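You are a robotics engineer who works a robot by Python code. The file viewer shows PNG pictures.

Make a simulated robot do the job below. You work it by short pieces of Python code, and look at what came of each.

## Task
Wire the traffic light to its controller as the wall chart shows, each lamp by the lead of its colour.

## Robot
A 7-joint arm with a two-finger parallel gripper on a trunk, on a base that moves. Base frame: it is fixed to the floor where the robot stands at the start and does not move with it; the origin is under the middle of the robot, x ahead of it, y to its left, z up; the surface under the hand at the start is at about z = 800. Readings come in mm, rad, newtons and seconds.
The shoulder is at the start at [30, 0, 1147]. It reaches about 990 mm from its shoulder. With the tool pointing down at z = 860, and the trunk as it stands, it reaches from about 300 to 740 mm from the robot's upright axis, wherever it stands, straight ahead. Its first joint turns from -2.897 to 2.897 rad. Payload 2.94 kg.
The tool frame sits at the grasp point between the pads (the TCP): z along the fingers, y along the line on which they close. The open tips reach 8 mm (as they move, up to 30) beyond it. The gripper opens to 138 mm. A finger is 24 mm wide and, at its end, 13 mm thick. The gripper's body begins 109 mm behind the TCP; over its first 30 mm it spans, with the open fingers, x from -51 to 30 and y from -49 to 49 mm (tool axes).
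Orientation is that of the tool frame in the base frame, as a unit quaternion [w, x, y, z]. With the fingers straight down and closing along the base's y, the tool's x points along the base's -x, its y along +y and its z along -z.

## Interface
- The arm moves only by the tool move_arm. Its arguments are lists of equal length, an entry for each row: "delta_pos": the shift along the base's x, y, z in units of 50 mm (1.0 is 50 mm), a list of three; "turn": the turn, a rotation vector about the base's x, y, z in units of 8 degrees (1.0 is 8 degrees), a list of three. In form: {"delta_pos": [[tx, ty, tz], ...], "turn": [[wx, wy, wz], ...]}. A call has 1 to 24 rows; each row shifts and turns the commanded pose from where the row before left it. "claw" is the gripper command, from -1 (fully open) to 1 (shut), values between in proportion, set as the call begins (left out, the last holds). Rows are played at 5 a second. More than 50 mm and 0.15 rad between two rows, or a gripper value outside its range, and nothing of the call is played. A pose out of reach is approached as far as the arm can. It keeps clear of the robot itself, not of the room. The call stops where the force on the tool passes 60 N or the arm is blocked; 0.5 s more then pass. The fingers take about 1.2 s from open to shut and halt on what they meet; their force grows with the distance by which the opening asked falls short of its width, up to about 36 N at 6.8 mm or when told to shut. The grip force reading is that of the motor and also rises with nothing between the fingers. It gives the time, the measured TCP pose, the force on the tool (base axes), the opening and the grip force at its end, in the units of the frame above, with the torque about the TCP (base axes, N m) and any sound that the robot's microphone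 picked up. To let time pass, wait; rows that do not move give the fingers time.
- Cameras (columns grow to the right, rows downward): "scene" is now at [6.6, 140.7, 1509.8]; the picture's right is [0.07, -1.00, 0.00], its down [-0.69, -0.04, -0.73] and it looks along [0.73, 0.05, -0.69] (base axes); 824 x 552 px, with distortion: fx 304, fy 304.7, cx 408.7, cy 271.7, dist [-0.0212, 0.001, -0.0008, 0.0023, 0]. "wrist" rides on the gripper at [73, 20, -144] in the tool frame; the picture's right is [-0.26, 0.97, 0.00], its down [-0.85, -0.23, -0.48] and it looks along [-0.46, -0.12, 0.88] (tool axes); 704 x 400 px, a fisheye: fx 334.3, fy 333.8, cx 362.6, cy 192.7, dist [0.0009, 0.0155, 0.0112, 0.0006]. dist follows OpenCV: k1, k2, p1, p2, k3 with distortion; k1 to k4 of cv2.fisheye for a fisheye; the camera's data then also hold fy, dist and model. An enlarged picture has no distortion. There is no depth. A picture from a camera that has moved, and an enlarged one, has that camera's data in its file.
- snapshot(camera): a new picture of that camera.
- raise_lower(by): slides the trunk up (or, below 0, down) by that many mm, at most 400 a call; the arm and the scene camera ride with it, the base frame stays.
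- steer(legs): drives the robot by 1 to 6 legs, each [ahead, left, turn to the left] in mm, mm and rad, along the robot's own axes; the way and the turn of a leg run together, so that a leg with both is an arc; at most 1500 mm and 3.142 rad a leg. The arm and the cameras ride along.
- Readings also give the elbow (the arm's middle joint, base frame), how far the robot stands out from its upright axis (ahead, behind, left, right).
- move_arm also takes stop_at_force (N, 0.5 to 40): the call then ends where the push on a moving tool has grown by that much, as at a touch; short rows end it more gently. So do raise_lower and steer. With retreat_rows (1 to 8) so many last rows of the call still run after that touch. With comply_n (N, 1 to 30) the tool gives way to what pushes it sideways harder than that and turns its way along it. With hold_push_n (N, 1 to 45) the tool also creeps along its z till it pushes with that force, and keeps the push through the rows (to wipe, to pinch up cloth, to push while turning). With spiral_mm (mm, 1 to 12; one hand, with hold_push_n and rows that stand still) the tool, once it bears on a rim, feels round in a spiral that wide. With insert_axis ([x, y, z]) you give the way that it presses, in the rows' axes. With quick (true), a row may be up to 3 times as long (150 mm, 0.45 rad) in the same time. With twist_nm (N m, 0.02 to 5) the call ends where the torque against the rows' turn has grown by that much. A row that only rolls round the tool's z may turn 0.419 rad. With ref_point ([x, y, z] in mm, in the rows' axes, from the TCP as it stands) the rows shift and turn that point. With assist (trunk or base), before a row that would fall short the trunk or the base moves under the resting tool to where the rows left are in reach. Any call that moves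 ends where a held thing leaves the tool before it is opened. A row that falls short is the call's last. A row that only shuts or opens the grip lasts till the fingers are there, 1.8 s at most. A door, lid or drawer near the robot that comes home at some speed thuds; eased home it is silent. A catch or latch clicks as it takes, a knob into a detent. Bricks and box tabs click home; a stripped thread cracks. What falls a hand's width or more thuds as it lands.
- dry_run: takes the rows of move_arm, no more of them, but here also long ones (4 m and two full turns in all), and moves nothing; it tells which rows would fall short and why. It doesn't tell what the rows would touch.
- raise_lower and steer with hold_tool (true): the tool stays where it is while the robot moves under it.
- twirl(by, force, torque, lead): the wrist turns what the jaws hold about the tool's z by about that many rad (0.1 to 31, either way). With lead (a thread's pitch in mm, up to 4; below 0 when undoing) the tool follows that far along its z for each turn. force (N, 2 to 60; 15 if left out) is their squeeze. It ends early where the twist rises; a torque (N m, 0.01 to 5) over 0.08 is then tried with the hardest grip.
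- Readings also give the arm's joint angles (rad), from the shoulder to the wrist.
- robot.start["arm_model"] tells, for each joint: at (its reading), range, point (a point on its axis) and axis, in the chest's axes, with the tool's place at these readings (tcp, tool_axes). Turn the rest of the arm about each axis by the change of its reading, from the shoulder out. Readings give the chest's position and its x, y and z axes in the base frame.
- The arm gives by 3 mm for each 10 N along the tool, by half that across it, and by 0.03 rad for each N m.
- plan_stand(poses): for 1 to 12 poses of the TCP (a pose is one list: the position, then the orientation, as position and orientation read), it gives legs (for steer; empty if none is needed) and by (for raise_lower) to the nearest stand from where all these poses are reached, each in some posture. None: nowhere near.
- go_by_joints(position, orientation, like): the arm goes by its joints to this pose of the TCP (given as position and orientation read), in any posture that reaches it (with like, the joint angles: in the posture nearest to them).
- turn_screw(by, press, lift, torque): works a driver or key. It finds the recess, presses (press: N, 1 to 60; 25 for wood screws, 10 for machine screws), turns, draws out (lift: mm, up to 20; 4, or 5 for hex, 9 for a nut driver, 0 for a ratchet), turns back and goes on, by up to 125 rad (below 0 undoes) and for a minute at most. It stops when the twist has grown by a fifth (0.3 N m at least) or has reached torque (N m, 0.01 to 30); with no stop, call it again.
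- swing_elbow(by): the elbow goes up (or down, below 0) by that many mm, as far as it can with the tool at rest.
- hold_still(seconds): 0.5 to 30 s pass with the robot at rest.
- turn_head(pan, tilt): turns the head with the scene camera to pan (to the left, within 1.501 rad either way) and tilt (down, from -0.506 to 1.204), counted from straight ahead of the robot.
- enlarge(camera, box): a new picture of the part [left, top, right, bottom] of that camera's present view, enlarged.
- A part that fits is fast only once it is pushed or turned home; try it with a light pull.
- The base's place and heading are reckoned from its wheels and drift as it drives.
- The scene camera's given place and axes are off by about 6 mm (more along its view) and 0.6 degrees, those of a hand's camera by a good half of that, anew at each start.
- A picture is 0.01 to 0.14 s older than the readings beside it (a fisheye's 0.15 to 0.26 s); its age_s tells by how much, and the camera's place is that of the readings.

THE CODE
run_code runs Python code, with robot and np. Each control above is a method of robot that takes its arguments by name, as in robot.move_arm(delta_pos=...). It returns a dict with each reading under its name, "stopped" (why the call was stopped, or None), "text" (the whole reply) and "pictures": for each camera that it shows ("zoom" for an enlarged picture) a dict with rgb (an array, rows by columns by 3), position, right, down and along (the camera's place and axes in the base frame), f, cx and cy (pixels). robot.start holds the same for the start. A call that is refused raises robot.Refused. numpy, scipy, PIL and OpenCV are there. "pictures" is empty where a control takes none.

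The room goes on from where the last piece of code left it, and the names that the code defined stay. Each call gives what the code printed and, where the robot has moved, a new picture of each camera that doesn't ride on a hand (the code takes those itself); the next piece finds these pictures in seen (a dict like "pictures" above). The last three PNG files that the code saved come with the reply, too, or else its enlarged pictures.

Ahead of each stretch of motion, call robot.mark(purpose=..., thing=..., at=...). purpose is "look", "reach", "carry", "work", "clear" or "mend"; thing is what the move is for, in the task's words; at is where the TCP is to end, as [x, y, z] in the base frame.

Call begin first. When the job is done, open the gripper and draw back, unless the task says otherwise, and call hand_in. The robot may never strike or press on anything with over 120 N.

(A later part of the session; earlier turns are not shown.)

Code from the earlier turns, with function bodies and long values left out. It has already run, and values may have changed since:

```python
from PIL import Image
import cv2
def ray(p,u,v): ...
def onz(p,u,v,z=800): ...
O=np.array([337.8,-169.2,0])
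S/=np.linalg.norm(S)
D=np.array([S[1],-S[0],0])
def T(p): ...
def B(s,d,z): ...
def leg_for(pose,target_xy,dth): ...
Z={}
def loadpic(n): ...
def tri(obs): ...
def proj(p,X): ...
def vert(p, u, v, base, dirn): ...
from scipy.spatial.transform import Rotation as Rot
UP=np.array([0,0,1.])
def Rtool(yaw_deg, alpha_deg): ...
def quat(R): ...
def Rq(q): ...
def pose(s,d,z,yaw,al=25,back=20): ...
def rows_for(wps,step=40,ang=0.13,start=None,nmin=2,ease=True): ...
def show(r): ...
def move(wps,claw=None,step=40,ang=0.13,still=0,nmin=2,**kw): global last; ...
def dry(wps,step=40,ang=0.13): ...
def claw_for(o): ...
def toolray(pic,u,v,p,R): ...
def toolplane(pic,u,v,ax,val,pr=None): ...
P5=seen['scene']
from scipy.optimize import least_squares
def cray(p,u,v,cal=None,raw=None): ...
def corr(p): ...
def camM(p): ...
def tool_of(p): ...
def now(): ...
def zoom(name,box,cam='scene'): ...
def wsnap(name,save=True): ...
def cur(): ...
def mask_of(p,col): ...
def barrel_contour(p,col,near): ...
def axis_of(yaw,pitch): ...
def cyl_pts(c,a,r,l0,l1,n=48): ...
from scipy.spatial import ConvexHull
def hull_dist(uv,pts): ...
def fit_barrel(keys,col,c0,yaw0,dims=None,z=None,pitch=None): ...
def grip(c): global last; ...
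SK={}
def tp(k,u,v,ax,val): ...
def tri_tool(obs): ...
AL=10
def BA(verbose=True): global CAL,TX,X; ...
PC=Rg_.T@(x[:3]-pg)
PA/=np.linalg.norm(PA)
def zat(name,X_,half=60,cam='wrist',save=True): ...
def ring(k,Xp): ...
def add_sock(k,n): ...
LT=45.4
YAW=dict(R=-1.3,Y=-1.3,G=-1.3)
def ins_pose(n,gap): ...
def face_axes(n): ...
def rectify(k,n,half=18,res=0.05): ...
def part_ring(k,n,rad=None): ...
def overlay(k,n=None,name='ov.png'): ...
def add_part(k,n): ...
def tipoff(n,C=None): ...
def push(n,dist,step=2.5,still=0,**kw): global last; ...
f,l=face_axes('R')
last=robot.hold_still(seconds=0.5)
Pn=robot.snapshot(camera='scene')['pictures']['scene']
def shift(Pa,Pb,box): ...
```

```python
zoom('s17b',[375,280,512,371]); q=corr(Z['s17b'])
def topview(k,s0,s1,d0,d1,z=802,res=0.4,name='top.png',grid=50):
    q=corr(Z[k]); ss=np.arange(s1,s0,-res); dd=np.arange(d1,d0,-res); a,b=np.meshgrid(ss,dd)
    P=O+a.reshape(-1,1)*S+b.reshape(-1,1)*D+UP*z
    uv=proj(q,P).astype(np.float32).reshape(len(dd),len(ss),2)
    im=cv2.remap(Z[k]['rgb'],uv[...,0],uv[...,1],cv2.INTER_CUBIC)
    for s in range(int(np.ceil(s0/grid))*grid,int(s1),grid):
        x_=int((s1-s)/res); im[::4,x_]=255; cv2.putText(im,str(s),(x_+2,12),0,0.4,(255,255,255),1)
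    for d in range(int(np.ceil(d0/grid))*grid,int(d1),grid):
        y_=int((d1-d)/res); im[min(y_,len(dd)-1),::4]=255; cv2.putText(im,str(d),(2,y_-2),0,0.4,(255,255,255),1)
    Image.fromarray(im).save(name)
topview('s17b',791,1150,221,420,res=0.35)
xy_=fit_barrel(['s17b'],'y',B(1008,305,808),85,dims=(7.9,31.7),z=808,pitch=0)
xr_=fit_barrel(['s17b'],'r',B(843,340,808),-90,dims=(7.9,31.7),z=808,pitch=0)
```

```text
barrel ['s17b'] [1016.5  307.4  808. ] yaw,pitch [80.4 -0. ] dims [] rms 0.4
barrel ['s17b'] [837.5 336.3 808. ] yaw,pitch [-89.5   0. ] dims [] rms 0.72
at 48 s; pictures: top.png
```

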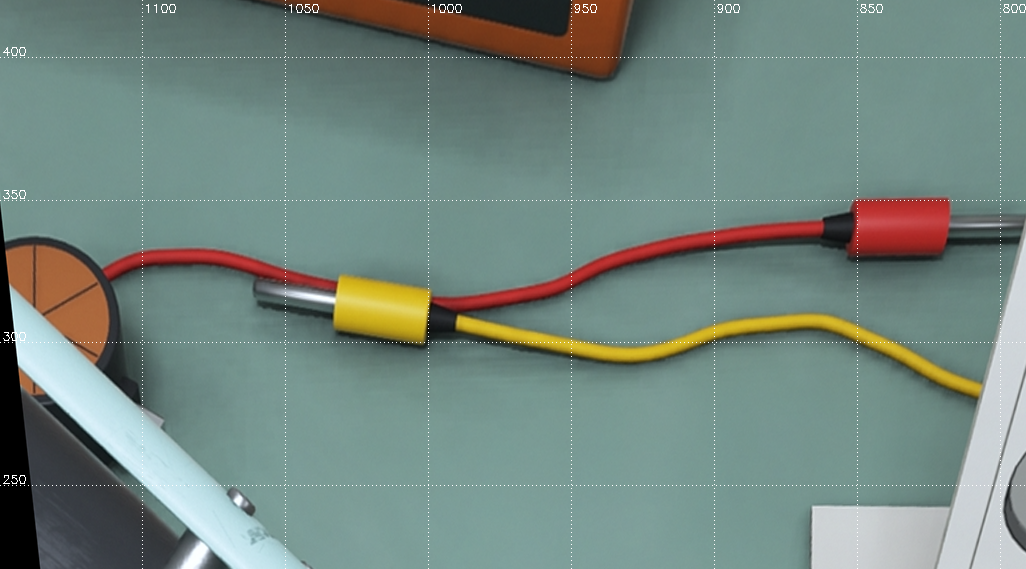

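```python
f,l=face_axes('Y'); q=corr(Z['s4sock'])
for off in (5,10,15,20):
    P=np.array([vert(q,*uv,SK['Y']+off*f,l) for uv in [(65,88),(165,169),(232,122),(130,42),(100,147),(210,158)]])
    a=np.stack([(P-SK['Y'])@l,P[:,2]],1); s=least_squares(lambda x:np.hypot(a[:,0]-x[0],a[:,1]-x[1])-x[2],[0,980,50]); print(off,s.x,s.fun)
q=corr(Z['w2'])
for uv in [(547,440),(557,510),(530,300),(556,390)]: P=vert(q,uv[0]/1.5,uv[1]/1.5,SK['Y'],f); print((P-SK['Y'])@f,P[2])
q=corr(Z['w14'])
for z in (920,930): P=onz(q,540/1.5,519/1.5,z); print('w14',T(P),(P-SK['Y'])@f)
Image.fromarray(Z['w2']['rgb'][180:380,280:420]).resize((700,1000),Image.BICUBIC).save('c.png')
```

```text
5 [-10.5 994.4  53.1] [-1.4  0.5  0.1  0.8  1.1 -1.1]
10 [ -7.8 989.9  53.6] [-1.4  0.5  0.1  0.8  1.1 -1.1]
15 [ -5.1 985.4  54. ] [-1.4  0.5  0.1  0.8  1.1 -1.1]
20 [ -2.4 980.9  54.5] [-1.5  0.5  0.1  0.8  1.1 -1.1]
13.261976657050894 996.0825158840519
12.055600898301526 1096.4359386534925
12.404562200127746 757.28520346551
-8.910797731884506 923.14635486238
w14 [1389.3  429.8  920. ] 38.155455811749086
w14 [1394.9  409.6  930. ] 17.80027857570062
at 48 s; pictures: c.png
```

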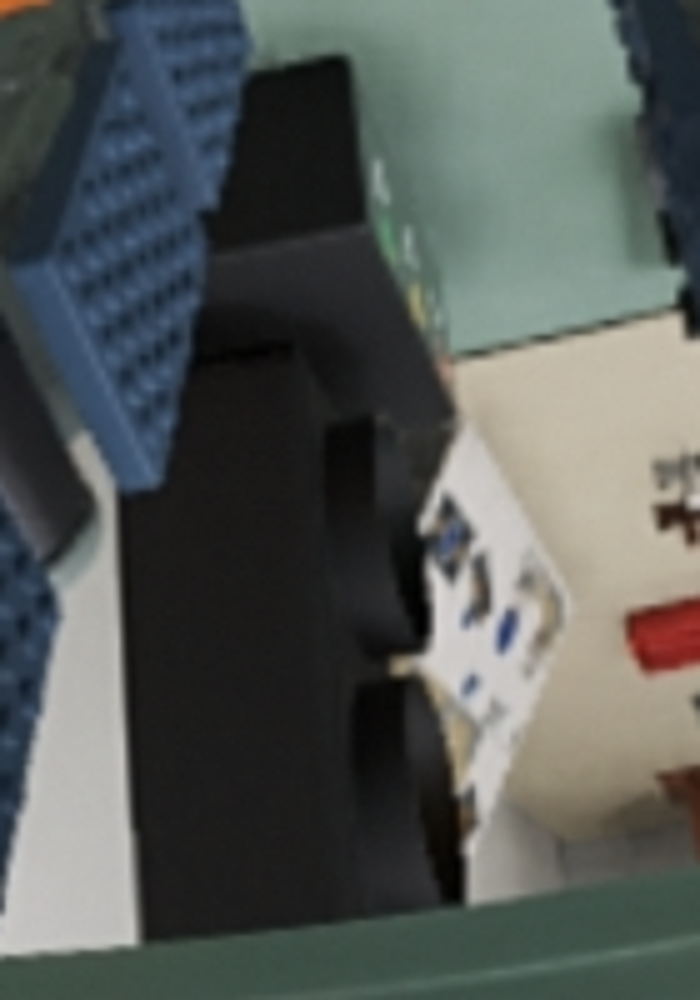

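```python
robot.mark(purpose='clear',thing='red plug in the traffic light',at=list(B(1398,350,905)))
grip(claw_for(26))
yawy=np.degrees(xy_[3]); fy_=axis_of(xy_[3],0); g=xy_[:3]-5*fy_
robot.mark(purpose='reach',thing='left plug of the yellow lead',at=[g[0],g[1],831])
r=move([(B(1402,352,903),Rtool(0,AL)),(B(1230,335,918),Rtool(35,AL)),(B(1060,312,900),Rtool(72,AL)),(np.array([g[0],g[1],862]),Rtool(yawy,AL))],step=32,still=2)
wsnap('w18'); zat('w18a',xy_[:3],75)
xy_=fit_barrel(['w18a'],'y',xy_[:3],yawy,z=808,pitch=0)
zoom('s18',[230,240,470,400]); Image.fromarray(Z['s18']['rgb']).save('s18.png')
```

```text
t 48.8 sdz [1408.2  372.4  868.4] yaw -1.3 al 10.0 roll -0.4 F(s,d,z) [-0.6 -0.7  0.2] open 25.5 grip 0.1 stop None
   q [-0.862, 1.386, -0.384, 0.442, 0.258, 1.222, 0.777] elbow [1171.4   71.4 1182.8]
t 52.7 sdz [1009.8  305.1  860.7] yaw 80.4 al 10.0 roll -0.2 F(s,d,z) [-0.8 -0.3  0.1] open 25.5 grip 0.1 stop None
   q [0.033, 0.681, 0.183, 1.908, 0.101, 0.51, -1.361] elbow [ 904.3   86.  1404.4]
barrel ['w18a'] [1014.7  306.3  808. ] yaw,pitch [80.4 -0. ] dims [7.9, 31.64] rms 0.41
at 53 s; pictures: scene, w18.png, w18a.png, s18.png
```

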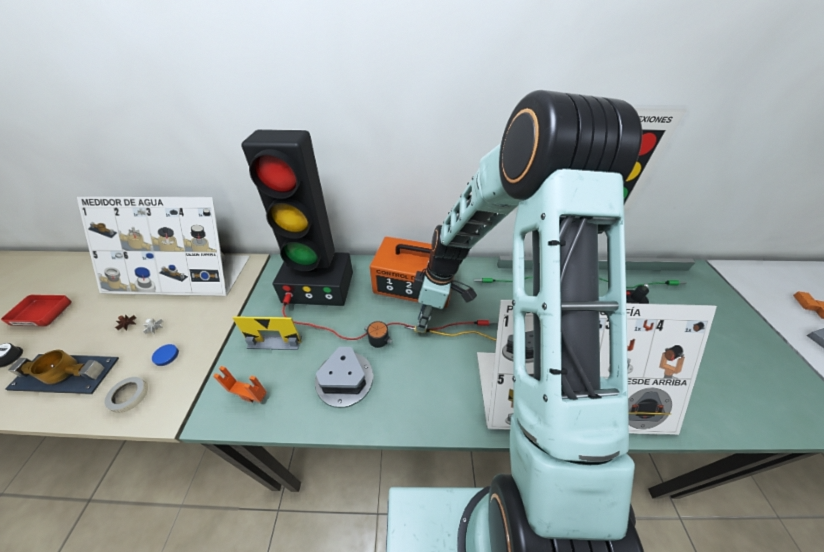

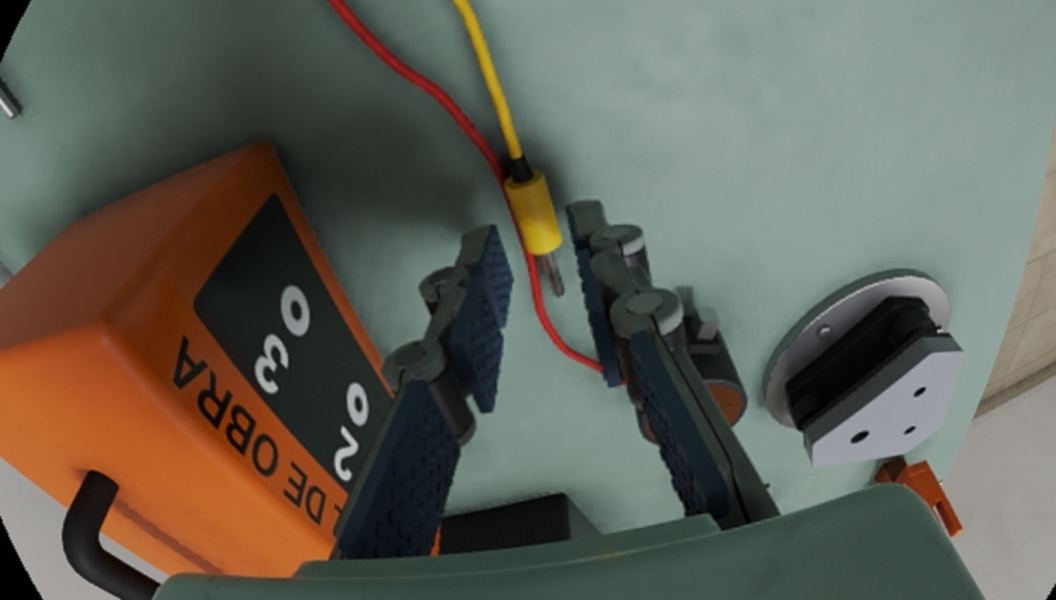

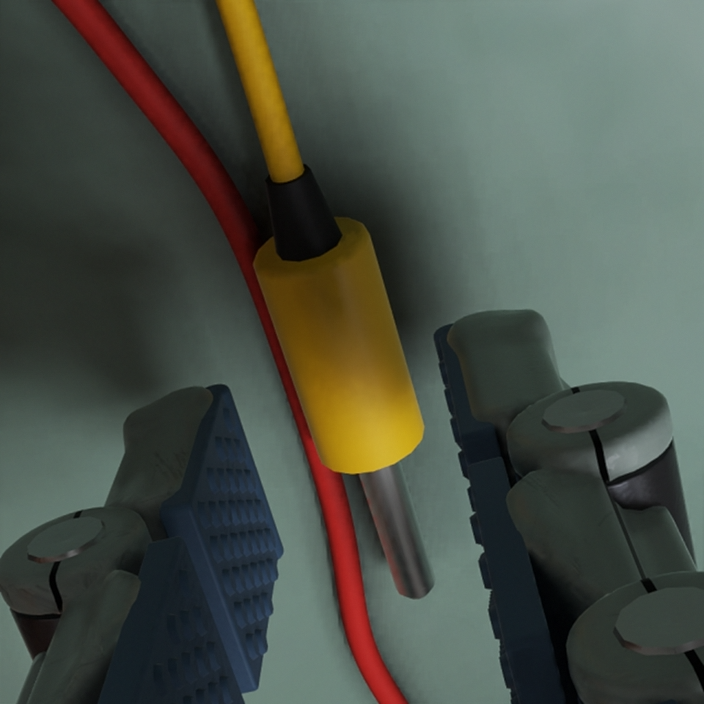

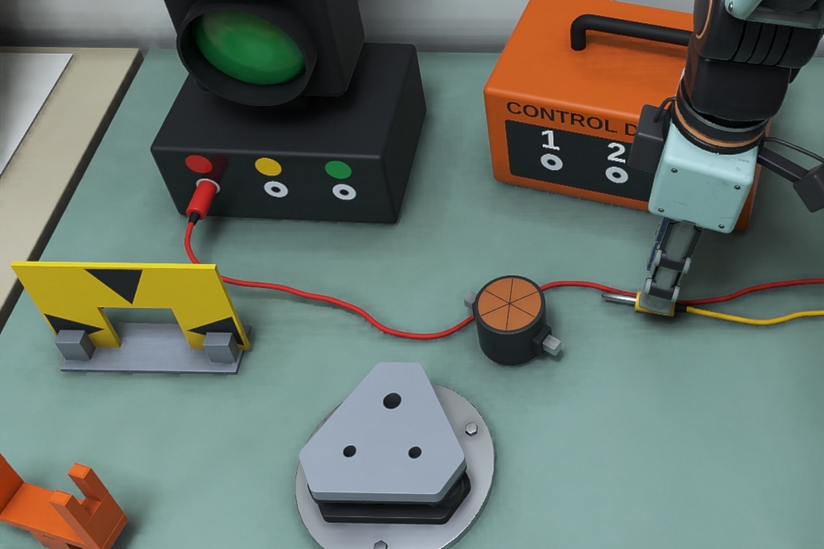

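```python
fy_=axis_of(xy_[3],0); ly=np.cross(UP,fy_); g=xy_[:3]-4.5*fy_; Rg=Rtool(np.degrees(xy_[3]),AL)
def atz(p,z): return np.array([p[0],p[1],z])
print(T(g+21*ly))
r=move([(atz(g,844),Rg),(atz(g+2.5*ly,836.6),Rg),(atz(g+19*ly,836.2),Rg),(atz(g+22*ly,832.6),Rg)],step=4,still=2,stop_at_force=4)
zat('w19a',xy_[:3]+20*ly,75)
x=fit_barrel(['w19a'],'y',xy_[:3]+18*ly,yawy,z=808,pitch=0); p,R=now(); print(T(p),R.T@(x[:3]-p))
```

```text
[1013.7  284.9  808. ]
t 55.8 sdz [1016.   283.3  831.9] yaw 80.4 al 10.0 roll -0.2 F(s,d,z) [-0.3 -0.1  0.3] open 25.5 grip 0.0 stop None
   q [0.023, 0.719, 0.19, 1.972, 0.099, 0.405, -1.353] elbow [ 907.6   97.7 1396.8]
barrel ['w19a'] [1015.8  286.2  808. ] yaw,pitch [89.3 -0. ] dims [7.81, 31.25] rms 0.5
[1017.4  283.1  830.9] [ 5.  -3.2 22.4]
at 56 s; pictures: scene, w19a.png
```

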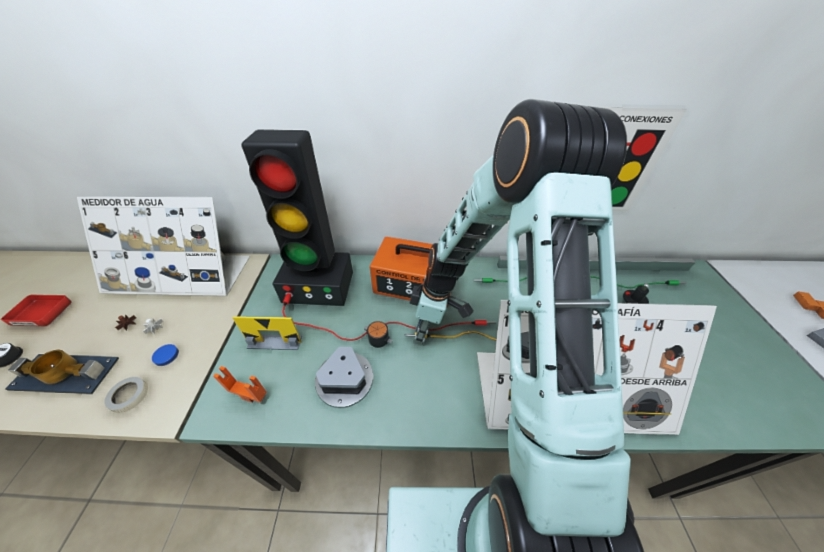

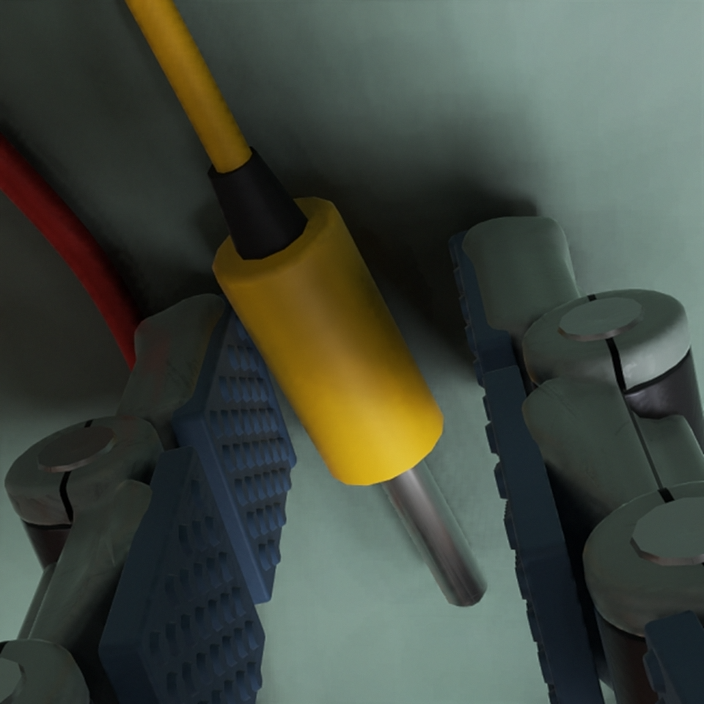

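```python
fy_=axis_of(x[3],0); g=x[:3]-5*fy_-1.5*D; Rg=Rtool(88,AL)
r=move([(atz(g,831.0),Rg)],step=4,still=1,stop_at_force=5)
grip(1); last=robot.hold_still(seconds=0.5)
def held_fit(k,col,PC0,pitch0,free=True,name='ov.png'):
    # plug in the jaws: centred in y; fit x, z and pitch in the tool frame
    global PC,PA
    q=corr(Z[k]); p,R=Z[k]['tcp'],Z[k]['R']
    pts=barrel_contour(Z[k],col,p+R@PC0)
    e=proj(q,[p+R@np.array([13,7.0,25]),p+R@np.array([-12,7.0,-46])]); n=np.array([e[1,1]-e[0,1],e[0,0]-e[1,0]]); n/=np.linalg.norm(n)
    pts=pts[(pts-e[0])@n<-8]
    def res(x):
        c=p+R@np.array([x[0],x[3],x[1]]); a=R@np.array([-np.cos(x[2]),0,np.sin(x[2])])
        return np.concatenate([(hull_dist(proj(q,cyl_pts(c,a,7.9,-15.85,15.85)),pts)+0.5)*np.sqrt(50/len(pts)),[(x[1]-PC0[2])/0.3,(x[2]-np.radians(pitch0))/0.01,x[3]/0.2]])
    s=least_squares(res,[PC0[0],PC0[2],np.radians(pitch0),0],loss='soft_l1',x_scale=[1,1,.03,1])
    print('held',np.round(s.x[[0,3,1]],2).tolist(),'pitch %.2f'%np.degrees(s.x[2]),'rms %.2f'%np.sqrt(np.sum(s.fun**2)/50))
    if free: PC=np.array([s.x[0],s.x[3],s.x[1]]); PA=np.array([-np.cos(s.x[2]),0,np.sin(s.x[2])])
def overlay(k,n=None,name='ov.png'):
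    q=corr(Z[k]); p,R=Z[k]['tcp'],Z[k]['R']; im=Z[k]['rgb'].copy(); c=p+R@PC; a=R@PA
    for P in (cyl_pts(c,a,7.9,-15.85,15.85),np.vstack([cyl_pts(c,a,3.0,16,LT-1.5),cyl_pts(c,a,1.9,LT,LT)])):
        uv=proj(q,P); cv2.polylines(im,[(uv[ConvexHull(uv).vertices]*16).astype(np.int32)],True,(0,255,255),1,cv2.LINE_AA,4)
        cv2.polylines(im,[(uv[:48]*16).astype(np.int32)],True,(0,255,255),1,cv2.LINE_AA,4)
    if n:
        f,l=face_axes(n)
        for rr in (10.03,4.1): cv2.polylines(im,[(proj(q,cyl_pts(SK[n],f,rr,0,0)[:48])*16).astype(np.int32)],True,(255,0,255),1,cv2.LINE_AA,4)
    Image.fromarray(im).save(name)
def after_grip(k,col,c):
    p,R=now(); zat(k,c,70,save=False); P0_=R.T@(c-p); P0_[1]=0
    al=np.degrees(np.arctan2(-R[2,0],-R[2,2])); print(T(p),P0_,al)
    held_fit(k,col,P0_,al); overlay(k)
after_grip('w20a','y',x[:3])
```

```text
t 56.8 sdz [1010.   285.   831.4] yaw 87.6 al 10.2 roll 0.3 F(s,d,z) [-0.4  0.   0.6] open 25.5 grip 0.0 stop None
   q [0.077, 0.737, 0.23, 1.941, 0.052, 0.456, -1.461] elbow [ 892.3   96.2 1393.8]
t 57.6 sdz [1010.   285.   831.4] yaw 87.6 al 10.2 roll 0.3 F(s,d,z) [-0.4  0.8  0.8] open 16.1 grip 36.0 stop None
   q [0.077, 0.737, 0.23, 1.941, 0.052, 0.456, -1.461] elbow [ 892.3   96.2 1393.8]
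[1009.9  286.3  833. ] [-1.5  0.  25.7] 10.191210462902383
held [-1.79, -0.02, 25.74] pitch 9.01 rms 1.09
at 58 s; pictures: scene, ov.png
```

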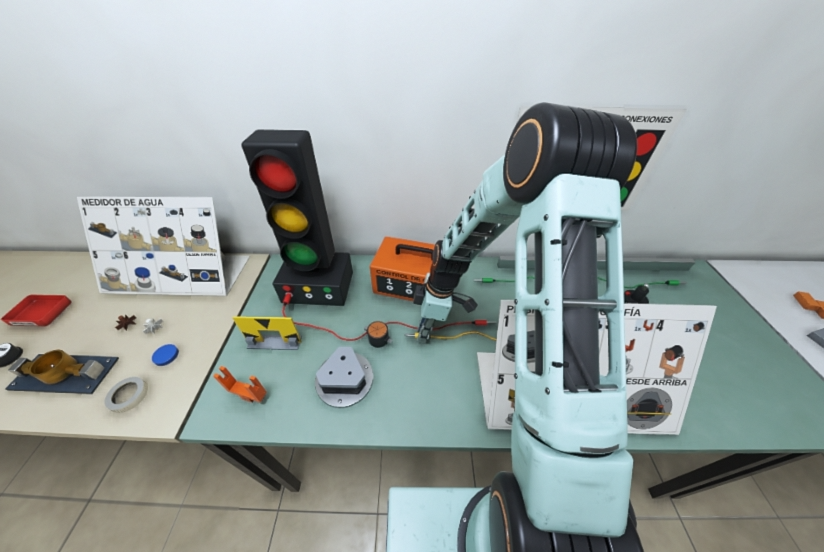

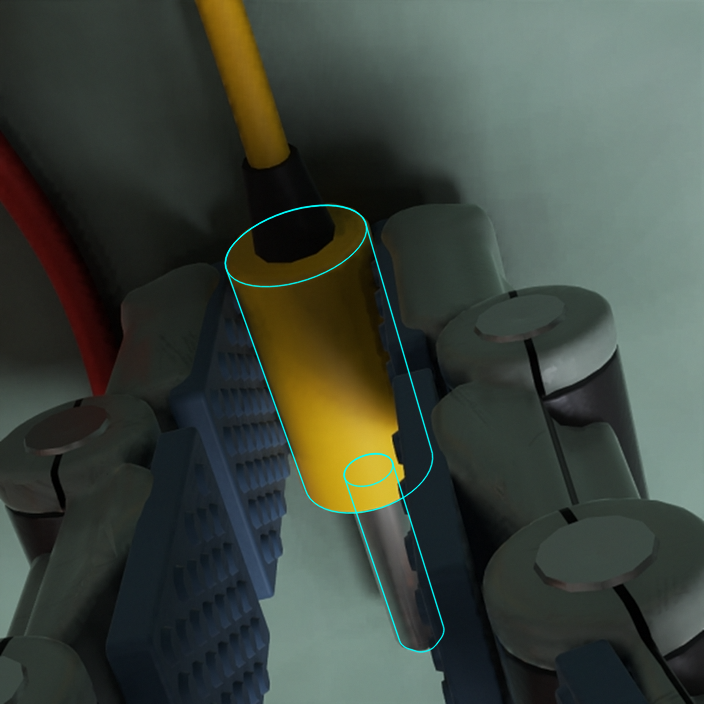

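```python
def held_free(k,col,pitch0,zs=(22,23,24,25,26,27)):
    q=corr(Z[k]); p,R=Z[k]['tcp'],Z[k]['R']
    pts=barrel_contour(Z[k],col,p+R@np.array([0,0,24]))
    e=proj(q,[p+R@np.array([13,7.0,25]),p+R@np.array([-12,7.0,-46])]); n=np.array([e[1,1]-e[0,1],e[0,0]-e[1,0]]); n/=np.linalg.norm(n)
    pts=pts[(pts-e[0])@n<-8]; a=R@np.array([-np.cos(np.radians(pitch0)),0,np.sin(np.radians(pitch0))])
    s=least_squares(lambda x:(hull_dist(proj(q,cyl_pts(p+R@x,a,7.9,-15.85,15.85)),pts)+0.5),[0,0,24],loss='soft_l1')
    print(k,np.round(s.x,2).tolist(),'rms %.2f'%np.sqrt(np.mean(s.fun**2)),len(pts)); return s.x
for k,c_,pt in (('w5a','r',19.7),('w8b','r',10),('w9a','r',10),('w11p','r',10),('w20a','y',10.2)): held_free(k,c_,pt)
```

```text
w5a [0.84, 0.09, 26.06] rms 0.50 134
w8b [0.15, 0.2, 22.89] rms 0.58 104
w9a [0.0, 0.17, 23.16] rms 0.67 112
w11p [0.03, 0.03, 23.38] rms 0.77 136
w20a [-4.63, -0.91, 30.63] rms 0.54 71
at 58 s; pictures: none, as the robot has not moved
```

```python
def mask_of(p,col):
    hsv=cv2.cvtColor(cv2.GaussianBlur(p['rgb'],(0,0),0.7),cv2.COLOR_RGB2HSV).astype(int); h,s,v=hsv[...,0],hsv[...,1],hsv[...,2]
    m=dict(r=((h<8)|(h>170))&(s>120)&(v>22),y=(h>13)&(h<35)&(s>135)&(v>22),g=(h>55)&(h<80)&(s>135)&(v>20))[col]
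    return m.astype(np.uint8)
for k,c_,pt in (('w5a','r',19.7),('w8b','r',10),('w9a','r',10),('w11p','r',10),('w20a','y',10.2)): held_free(k,c_,pt)
im=(255*(Z['w20a']['rgb']/255.)**0.5).astype(np.uint8); cs,_=cv2.findContours(mask_of(Z['w20a'],'y'),cv2.RETR_EXTERNAL,cv2.CHAIN_APPROX_NONE); cv2.drawContours(im,cs,-1,(0,0,255),1); Image.fromarray(im).save('m.png')
```

```text
w5a [1.23, 0.13, 25.32] rms 0.64 129
w8b [0.4, 0.22, 22.4] rms 0.60 98
w9a [0.06, 0.13, 23.06] rms 0.82 96
w11p [0.12, 0.06, 23.15] rms 1.71 100
w20a [-0.91, 0.22, 23.96] rms 0.59 99
at 58 s; pictures: m.png
```

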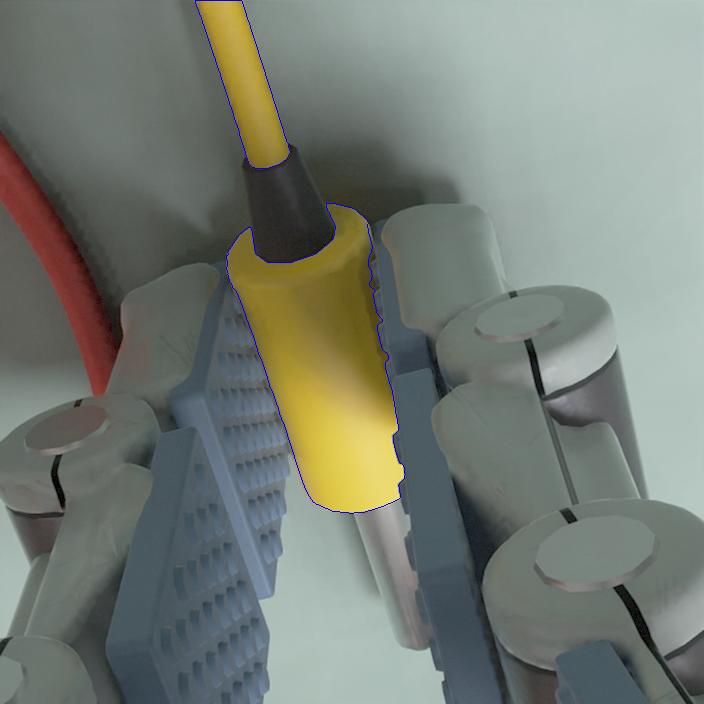

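```python
def now():
    p,R=tool_of(robot.snapshot(camera='wrist')['pictures']['wrist'])
    p2,R2=np.array(last['position'],float),Rq(last['orientation'])
    return (p+p2)/2,Rot.from_matrix(np.array([R,R2])).mean().as_matrix()
last=robot.move_arm(delta_pos=[[0,0,0],[0,0,-0.6/50],[0,0,-0.6/50]],turn=[[0,0,0]]*3,claw=claw_for(17.5)); show(last)
last=robot.move_arm(delta_pos=[[0,0,0]]*4,turn=[[0,0,0]]*4,claw=1); show(last)
p,R=now(); zat('w21a',x[:3],70,save=False); xx=held_free('w21a','y',10.2); print(T(p))
```

```text
t 59.1 sdz [1010.   284.5  831.3] yaw 87.6 al 10.2 roll 0.3 F(s,d,z) [-0.3 -0.4  0. ] open 17.7 grip 0.1 stop None
   q [0.077, 0.74, 0.23, 1.939, 0.052, 0.452, -1.461] elbow [ 895.3   99.2 1386.8]
t 60.4 sdz [1010.1  284.6  831.2] yaw 87.6 al 10.2 roll 0.3 F(s,d,z) [ 0.5 -0.3  0.5] open 15.9 grip 36.2 stop None
   q [0.077, 0.74, 0.23, 1.939, 0.052, 0.452, -1.461] elbow [ 895.3   99.2 1386.8]
w21a [-1.23, 0.23, 22.9] rms 0.75 112
[1009.7  284.9  831.1]
at 60 s; pictures: scene, 231_zoom.png
```

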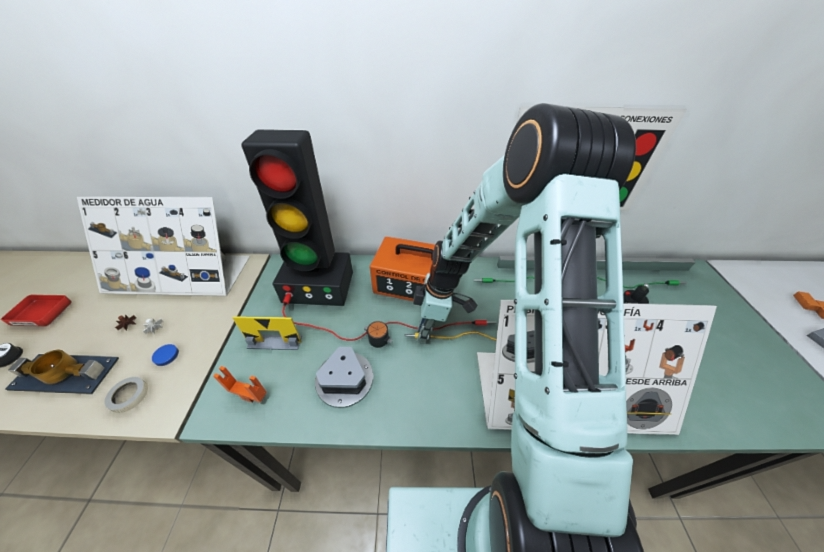

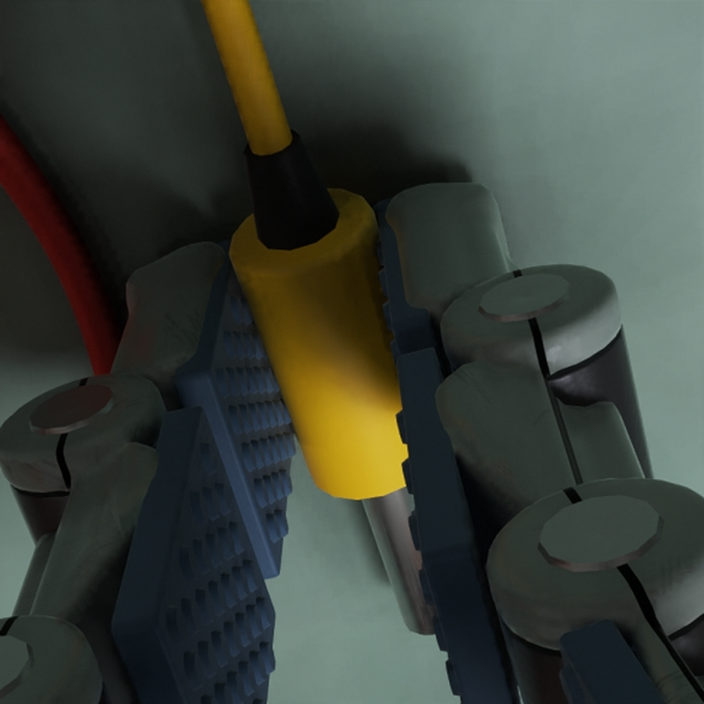

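```python
held_fit('w21a','y',np.array([-1.3,0,23.2]),10.2)
for n in 'RYG': YAW[n]=-1.5
for n in '123': YAW[n]=-13.1
pi_,Ri=ins_pose('Y',5); p12,_=ins_pose('Y',13)
robot.mark(purpose='carry',thing='yellow lead, plug to the yellow socket of the traffic light',at=list(pi_))
wps=[(B(1018,294,862),Rtool(86,AL)),(B(1062,338,880),Rtool(75,AL)),(B(1160,350,880),Rtool(52,AL)),(B(1265,333,872),Rtool(24,AL)),(p12-6*S,Rtool(1,AL)),(pi_,Ri)]
r=move(wps,step=21,ang=0.11,still=2)
wsnap('w22'); zat('w22Y',SK['Y'],58,save=False); p,R=now(); zat('w22p',p+R@PC,70,save=False); held_free('w22p','y',10.2)
C,_=part_ring('w22Y','Y',10.03)
def tipoff(n,C=None,k=None):
    p,R=(Z[k]['tcp'],Z[k]['R']) if k else now(); tip=p+R@(PC+LT*PA); f,l=face_axes(n); e=tip-(SK[n] if C is None else C); a=now()[1]@PA
    print('tip: left %.2f depth %.2f up %.2f | axis yaw err %.2f pitch %.2f'%(e@l,e@f,e[2],np.degrees(a@l),np.degrees(a[2]))); return e
tipoff('Y',C,'w22Y'); tipoff('Y'); overlay('w22Y','Y')
```

```text
held [-1.17, 0.23, 22.73] pitch 10.84 rms 0.74
t 65.0 sdz [1349.   336.3  867.9] yaw -1.3 al 11.0 roll 0.2 F(s,d,z) [-0.2  0.2 -0.4] open 15.9 grip 35.6 stop None
   q [-0.984, 1.077, -0.433, 1.131, 0.314, 0.864, 0.646] elbow [1172.7   23.6 1290.2]
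w22p [-1.35, 0.02, 22.95] rms 1.45 103
ring w22Y Y [0.12, -1.47] n 626 rms 0.11 [1347.3  390.7  846.6]
tip: left 1.02 depth -3.10 up 0.02 | axis yaw err 0.26 pitch 0.10
tip: left 0.78 depth -3.30 up 1.17 | axis yaw err 0.26 pitch 0.10
at 65 s; pictures: scene, w22.png, ov.png
```

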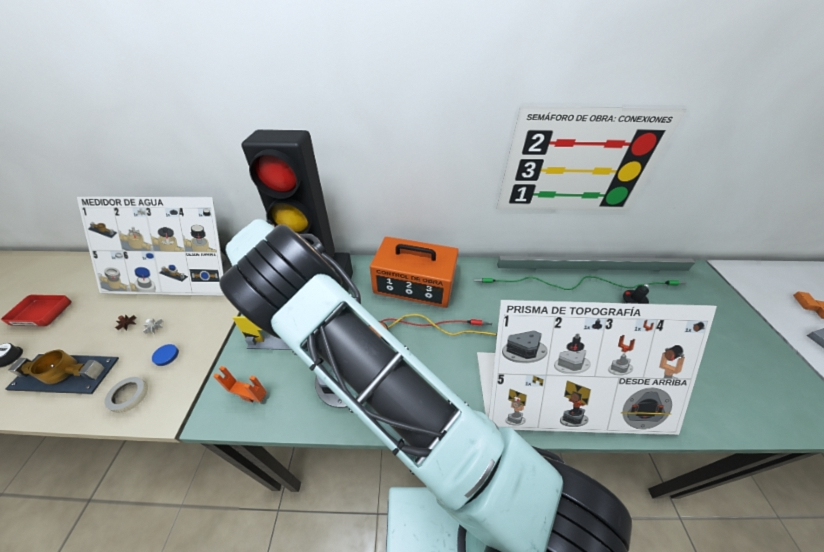

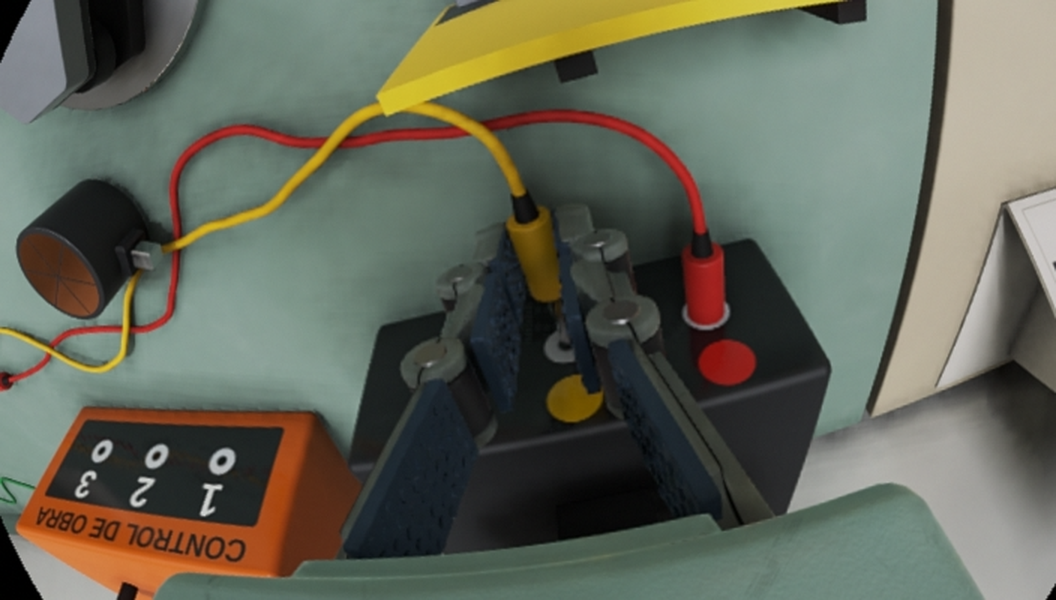

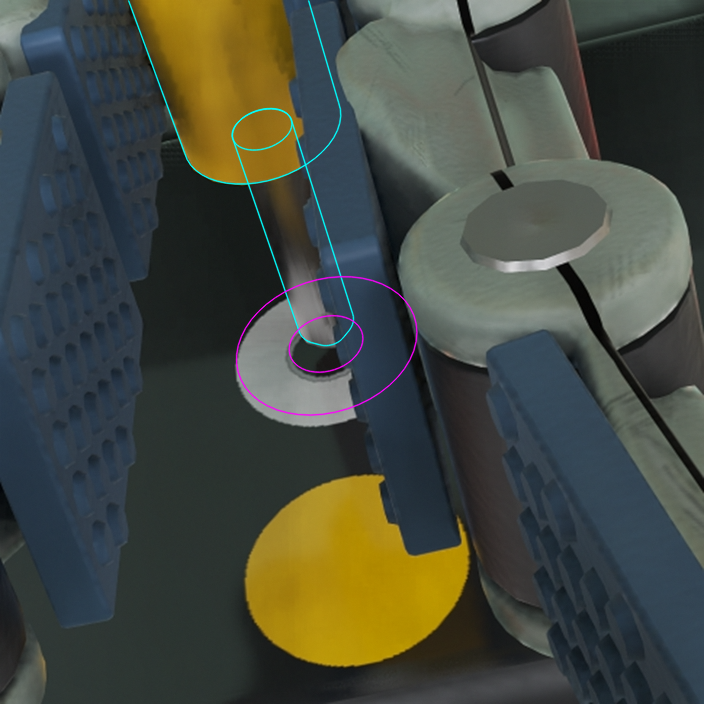

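```python
def insert(n,left,up,dist=42,limit=16):
    global last
    f,l=face_axes(n); k=int(np.ceil((dist-1)/2.0))
    rows=[list((f*1.0-left*l-up*UP)/50)]+[list(f*(dist-1)/k/50)]*k
    last=robot.move_arm(delta_pos=rows,turn=[[0,0,0]]*len(rows),stop_at_force=limit); show(last)
    print('   heard:',last.get('heard')); tipoff(n); return last
robot.mark(purpose='work',thing='yellow lead, plug into the yellow socket of the traffic light',at=list(ins_pose('Y',-29.6)[0]))
r=insert('Y',0.9,0.4)
zat('w23Y',SK['Y'],58,save=False); overlay('w23Y','Y')
```

```text
t 70.3 sdz [1347.8  367.5  867.6] yaw -1.5 al 10.4 roll -0.1 F(s,d,z) [ 1.5 -3.6  1.6] open 15.9 grip 35.8 stop stopped in row 22: the force on the tool changed by as much as was asked; the commanded pose now lies on the row's line, as far along as the tool got
   q [-0.909, 1.154, -0.421, 0.956, 0.312, 0.956, 0.635] elbow [1168.7   48.1 1264.5]
   heard: snap
tip: left 0.05 depth 28.29 up 0.45 | axis yaw err 0.04 pitch -0.48
at 70 s; pictures: scene, ov.png
```

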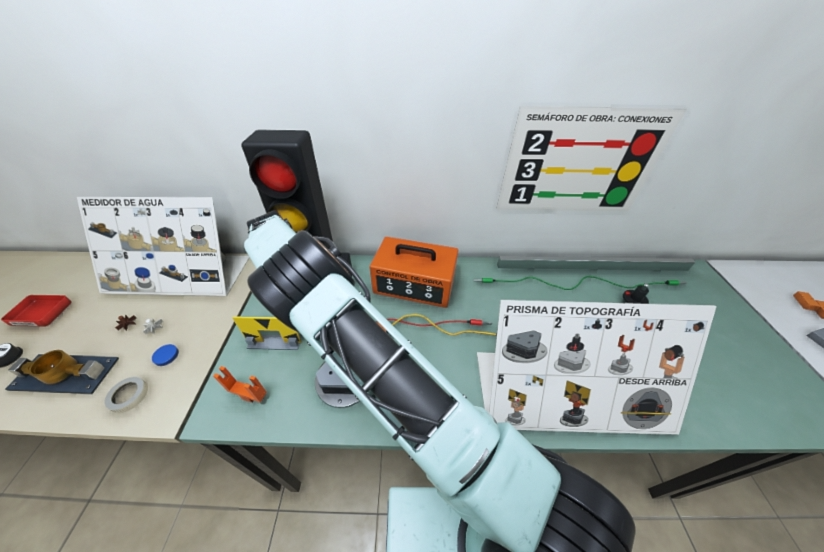

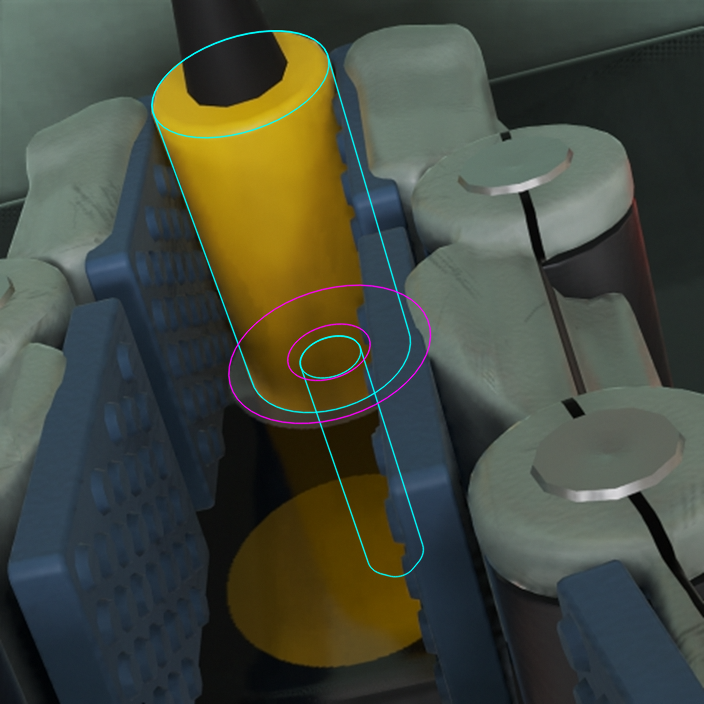

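```python
r=push('Y',-3.5,step=1.2,still=3,stop_at_force=9); tipoff('Y')
zat('w24Y',SK['Y'],58,save=False); overlay('w24Y','Y')
zoom('s24',[375,255,555,375]); Image.fromarray(Z['s24']['rgb']).save('s24.png')
xg_=fit_barrel(['s24'],'g',B(797,505,808),90,dims=(7.9,31.7),z=808,pitch=0)
xg_=fit_barrel(['w3c'],'g',B(797,505,808),90,dims=(7.9,31.7),z=808,pitch=0)
g=xg_[:3]-5*axis_of(xg_[3],0); Rg=Rtool(np.degrees(xg_[3]),AL)
wps=[(B(1342,350,903),Rtool(0,AL)),(B(1120,340,935),Rtool(45,AL)),(B(900,345,940),Rtool(80,AL)),(B(815,450,905),Rg),(atz(g,862),Rg)]
dry(wps+[(atz(g,831),Rg)],step=38)
```

```text
t 71.6 sdz [1347.5  367.2  867.3] yaw -1.4 al 10.9 roll 0.1 F(s,d,z) [1.9 2.7 0.7] open 15.9 grip 35.6 stop None
   q [-0.916, 1.143, -0.422, 0.983, 0.311, 0.934, 0.634] elbow [1168.2   46.8 1268.1]
    {'mean force': [3.62, -0.01, 0.49], "joints allow a turn about the tool's z of": [2.618, -4.189]} torque [0.03, -0.07, 0.07]
tip: left -0.14 depth 28.32 up 0.51 | axis yaw err 0.17 pitch 0.10
barrel ['s24'] [797.7 507.4 808. ] yaw,pitch [92.1  0. ] dims [] rms 0.55
barrel ['w3c'] [799.3 508.1 808. ] yaw,pitch [90.5 -0. ] dims [] rms 0.65
21 every row is in reach
at 72 s; pictures: scene, ov.png, s24.png
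```

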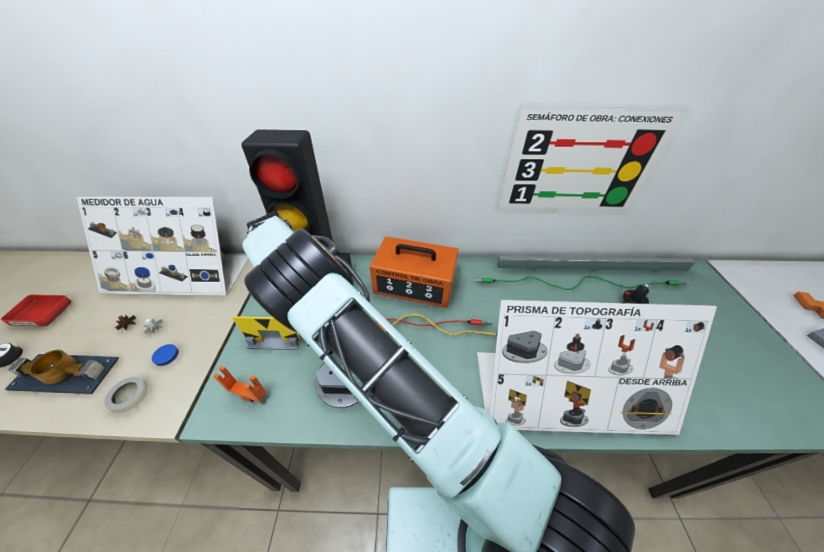

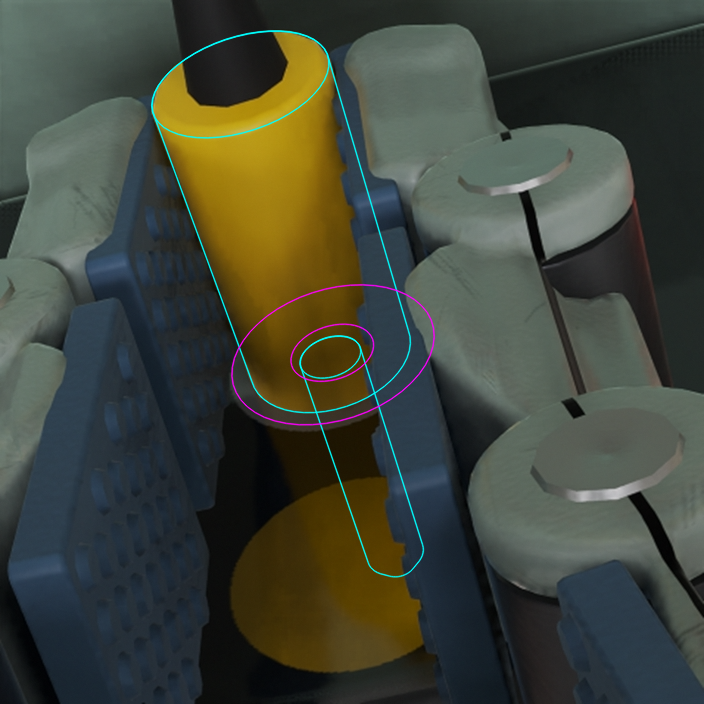

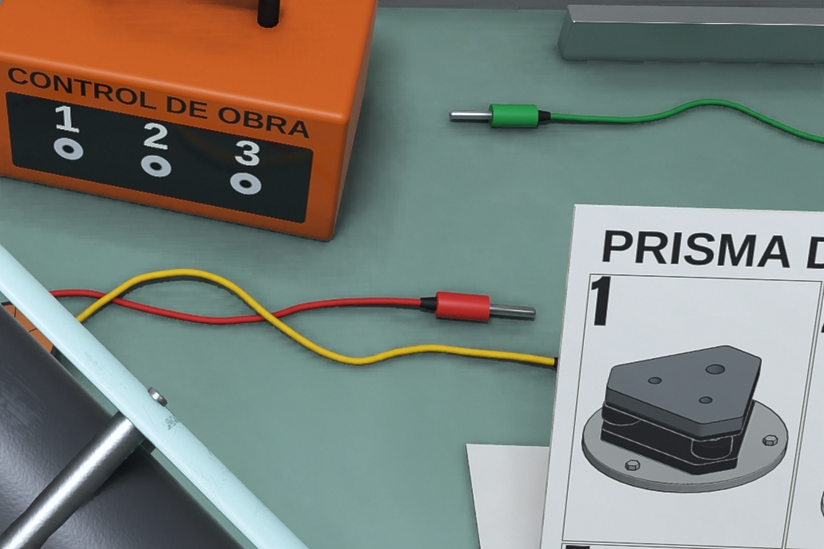

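```python
robot.mark(purpose='clear',thing='yellow plug in the traffic light',at=list(B(1342,350,903)))
grip(claw_for(26))
robot.mark(purpose='reach',thing='left plug of the green lead',at=list(atz(g,831)))
wps[-1]=(atz(g,855),Rg)
r=move(wps,step=38,still=2)
wsnap('w25'); zat('w25a',xg_[:3],75)
xg_=fit_barrel(['w25a'],'g',xg_[:3],90,z=808,pitch=0); print(T(Z['w25a']['tcp']),T(now()[0]))
```

```text
t 72.6 sdz [1347.4  367.4  867.3] yaw -1.4 al 10.9 roll 0.1 F(s,d,z) [ 0.1 -0.8 -0.4] open 25.6 grip 0.0 stop None
   q [-0.915, 1.145, -0.422, 0.979, 0.311, 0.935, 0.632] elbow [1167.2   45.2 1267.5]
t 77.2 sdz [794.4 505.  854.6] yaw 90.4 al 10.1 roll 0.1 F(s,d,z) [-1.1  0.1 -0.4] open 25.6 grip 0.1 stop None
   q [0.281, 1.265, 0.101, 0.698, 0.079, 1.223, -1.833] elbow [ 812.2  178.9 1223.8]
barrel ['w25a'] [798.1 507.4 808. ] yaw,pitch [90.7  0. ] dims [7.75, 32.18] rms 0.68
[793.1 506.5 855.6] [793.8 505.7 855.1]
at 77 s; pictures: scene, w25.png, w25a.png
```

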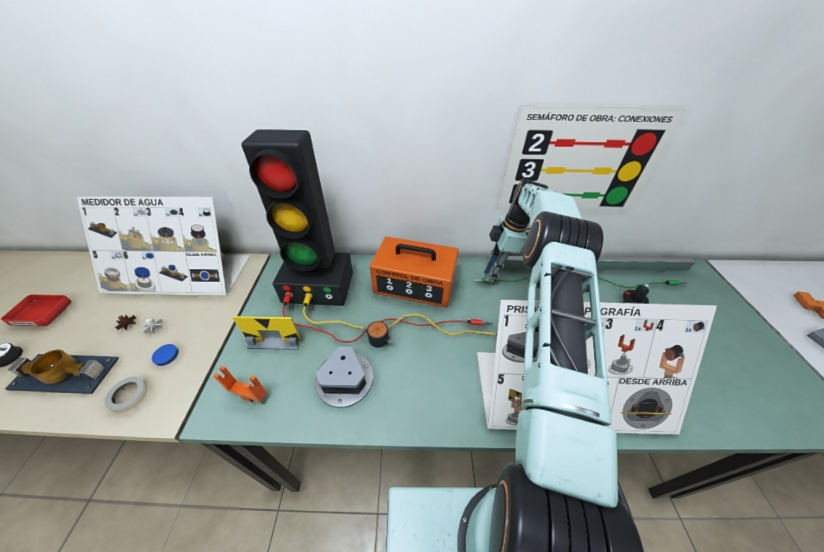

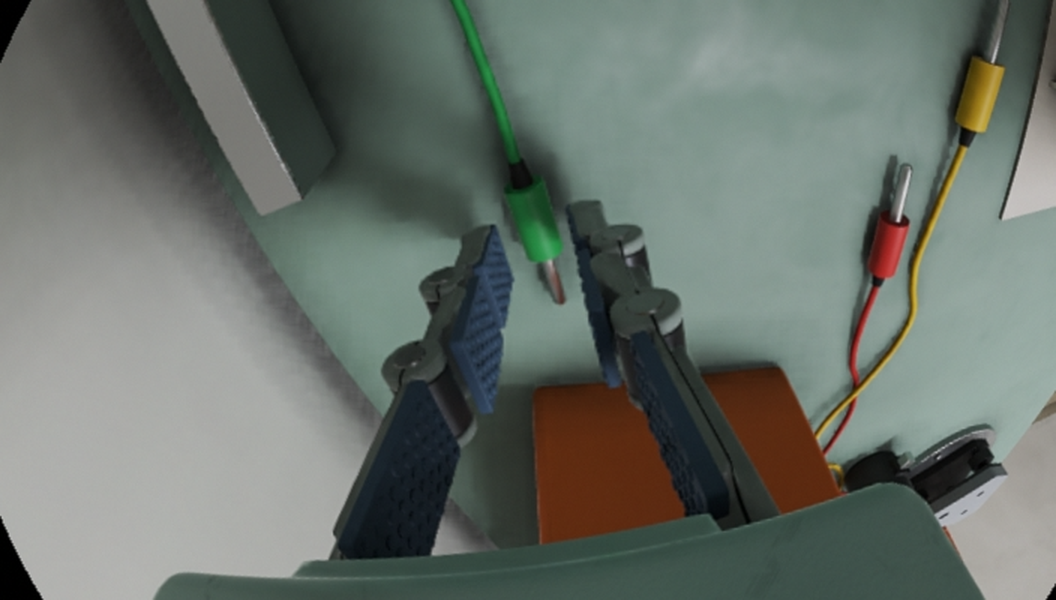

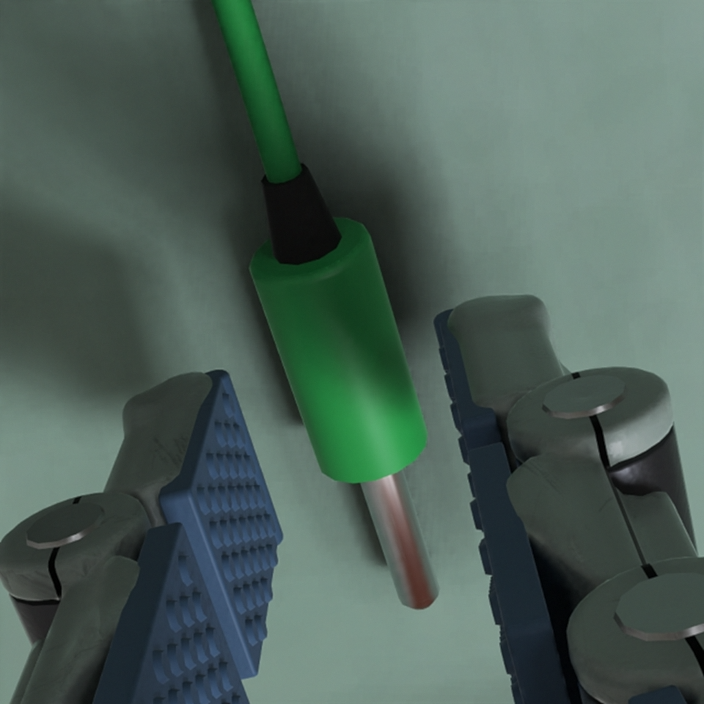

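```python
def take(k,col,x,kname,ahead=5.0,dyaw=0):
    global last
    p_cam=Z[k]['tcp']; p,R=now(); f=axis_of(x[3],0); Rg=Rtool(np.degrees(x[3])+dyaw,AL)
    dxy=x[:3]-ahead*f-p_cam; dxy[2]=0
    n1=int(np.ceil((p[2]-835)/5)); rv=Rot.from_matrix(Rg@R.T).as_rotvec()/np.radians(8)
    m=max(1,min(n1,int((p[2]-846)/5)+1))
    dp=[list((dxy/m*(i<m)-UP*(p[2]-835)/n1)/50) for i in range(n1)]+[[0,0,-1.4/50]]*5
    tn=[list(rv/m*(i<m)) for i in range(n1)]+[[0,0,0]]*5
    last=robot.move_arm(delta_pos=dp,turn=tn,stop_at_force=3); show(last)
    z=now()[0][2]
    if z>833.2: print('stopped high',z); return False
    Fz=last['force'][2]; dz=-1.3 if Fz<1.8 else -0.4
    last=robot.move_arm(delta_pos=[[0,0,dz/100]]*2+[[0,0,0]]*3,turn=[[0,0,0]]*5,claw=1); show(last)
    p,R=now(); al=np.degrees(np.arctan2(-R[2,0],-R[2,2])); zat(kname,x[:3],70,save=False)
    xx=held_free(kname,col,al); print('by table',R.T@(x[:3]-p),al)
    held_fit(kname,col,np.array([xx[0],0,23.0]),al); overlay(kname); return True
take('w25a','g',xg_,'w26a')
```

```text
t 79.6 sdz [794.2 505.9 830.5] yaw 90.7 al 10.0 roll -0.2 F(s,d,z) [-0.3  0.1  1.2] open 25.6 grip 0.0 stop stopped in row 10: the force on the tool changed by as much as was asked; the commanded pose now lies on the row's line, as far along as the tool got
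   q [0.281, 1.311, 0.105, 0.672, 0.075, 1.203, -1.843] elbow [ 813.4  180.6 1205.3]
t 81.3 sdz [793.4 507.4 831.3] yaw 90.7 al 10.0 roll -0.2 F(s,d,z) [0.  0.8 2.4] open 15.9 grip 35.6 stop None
   q [0.281, 1.311, 0.105, 0.672, 0.075, 1.201, -1.845] elbow [ 813.4  180.6 1205.3]
w26a [-0.07, 0.25, 23.18] rms 0.80 100
by table [-0.4 -0.6 23.9] 10.006407978975043
held [-0.13, 0.23, 23.36] pitch 9.56 rms 0.81
at 81 s; pictures: scene, ov.png
```

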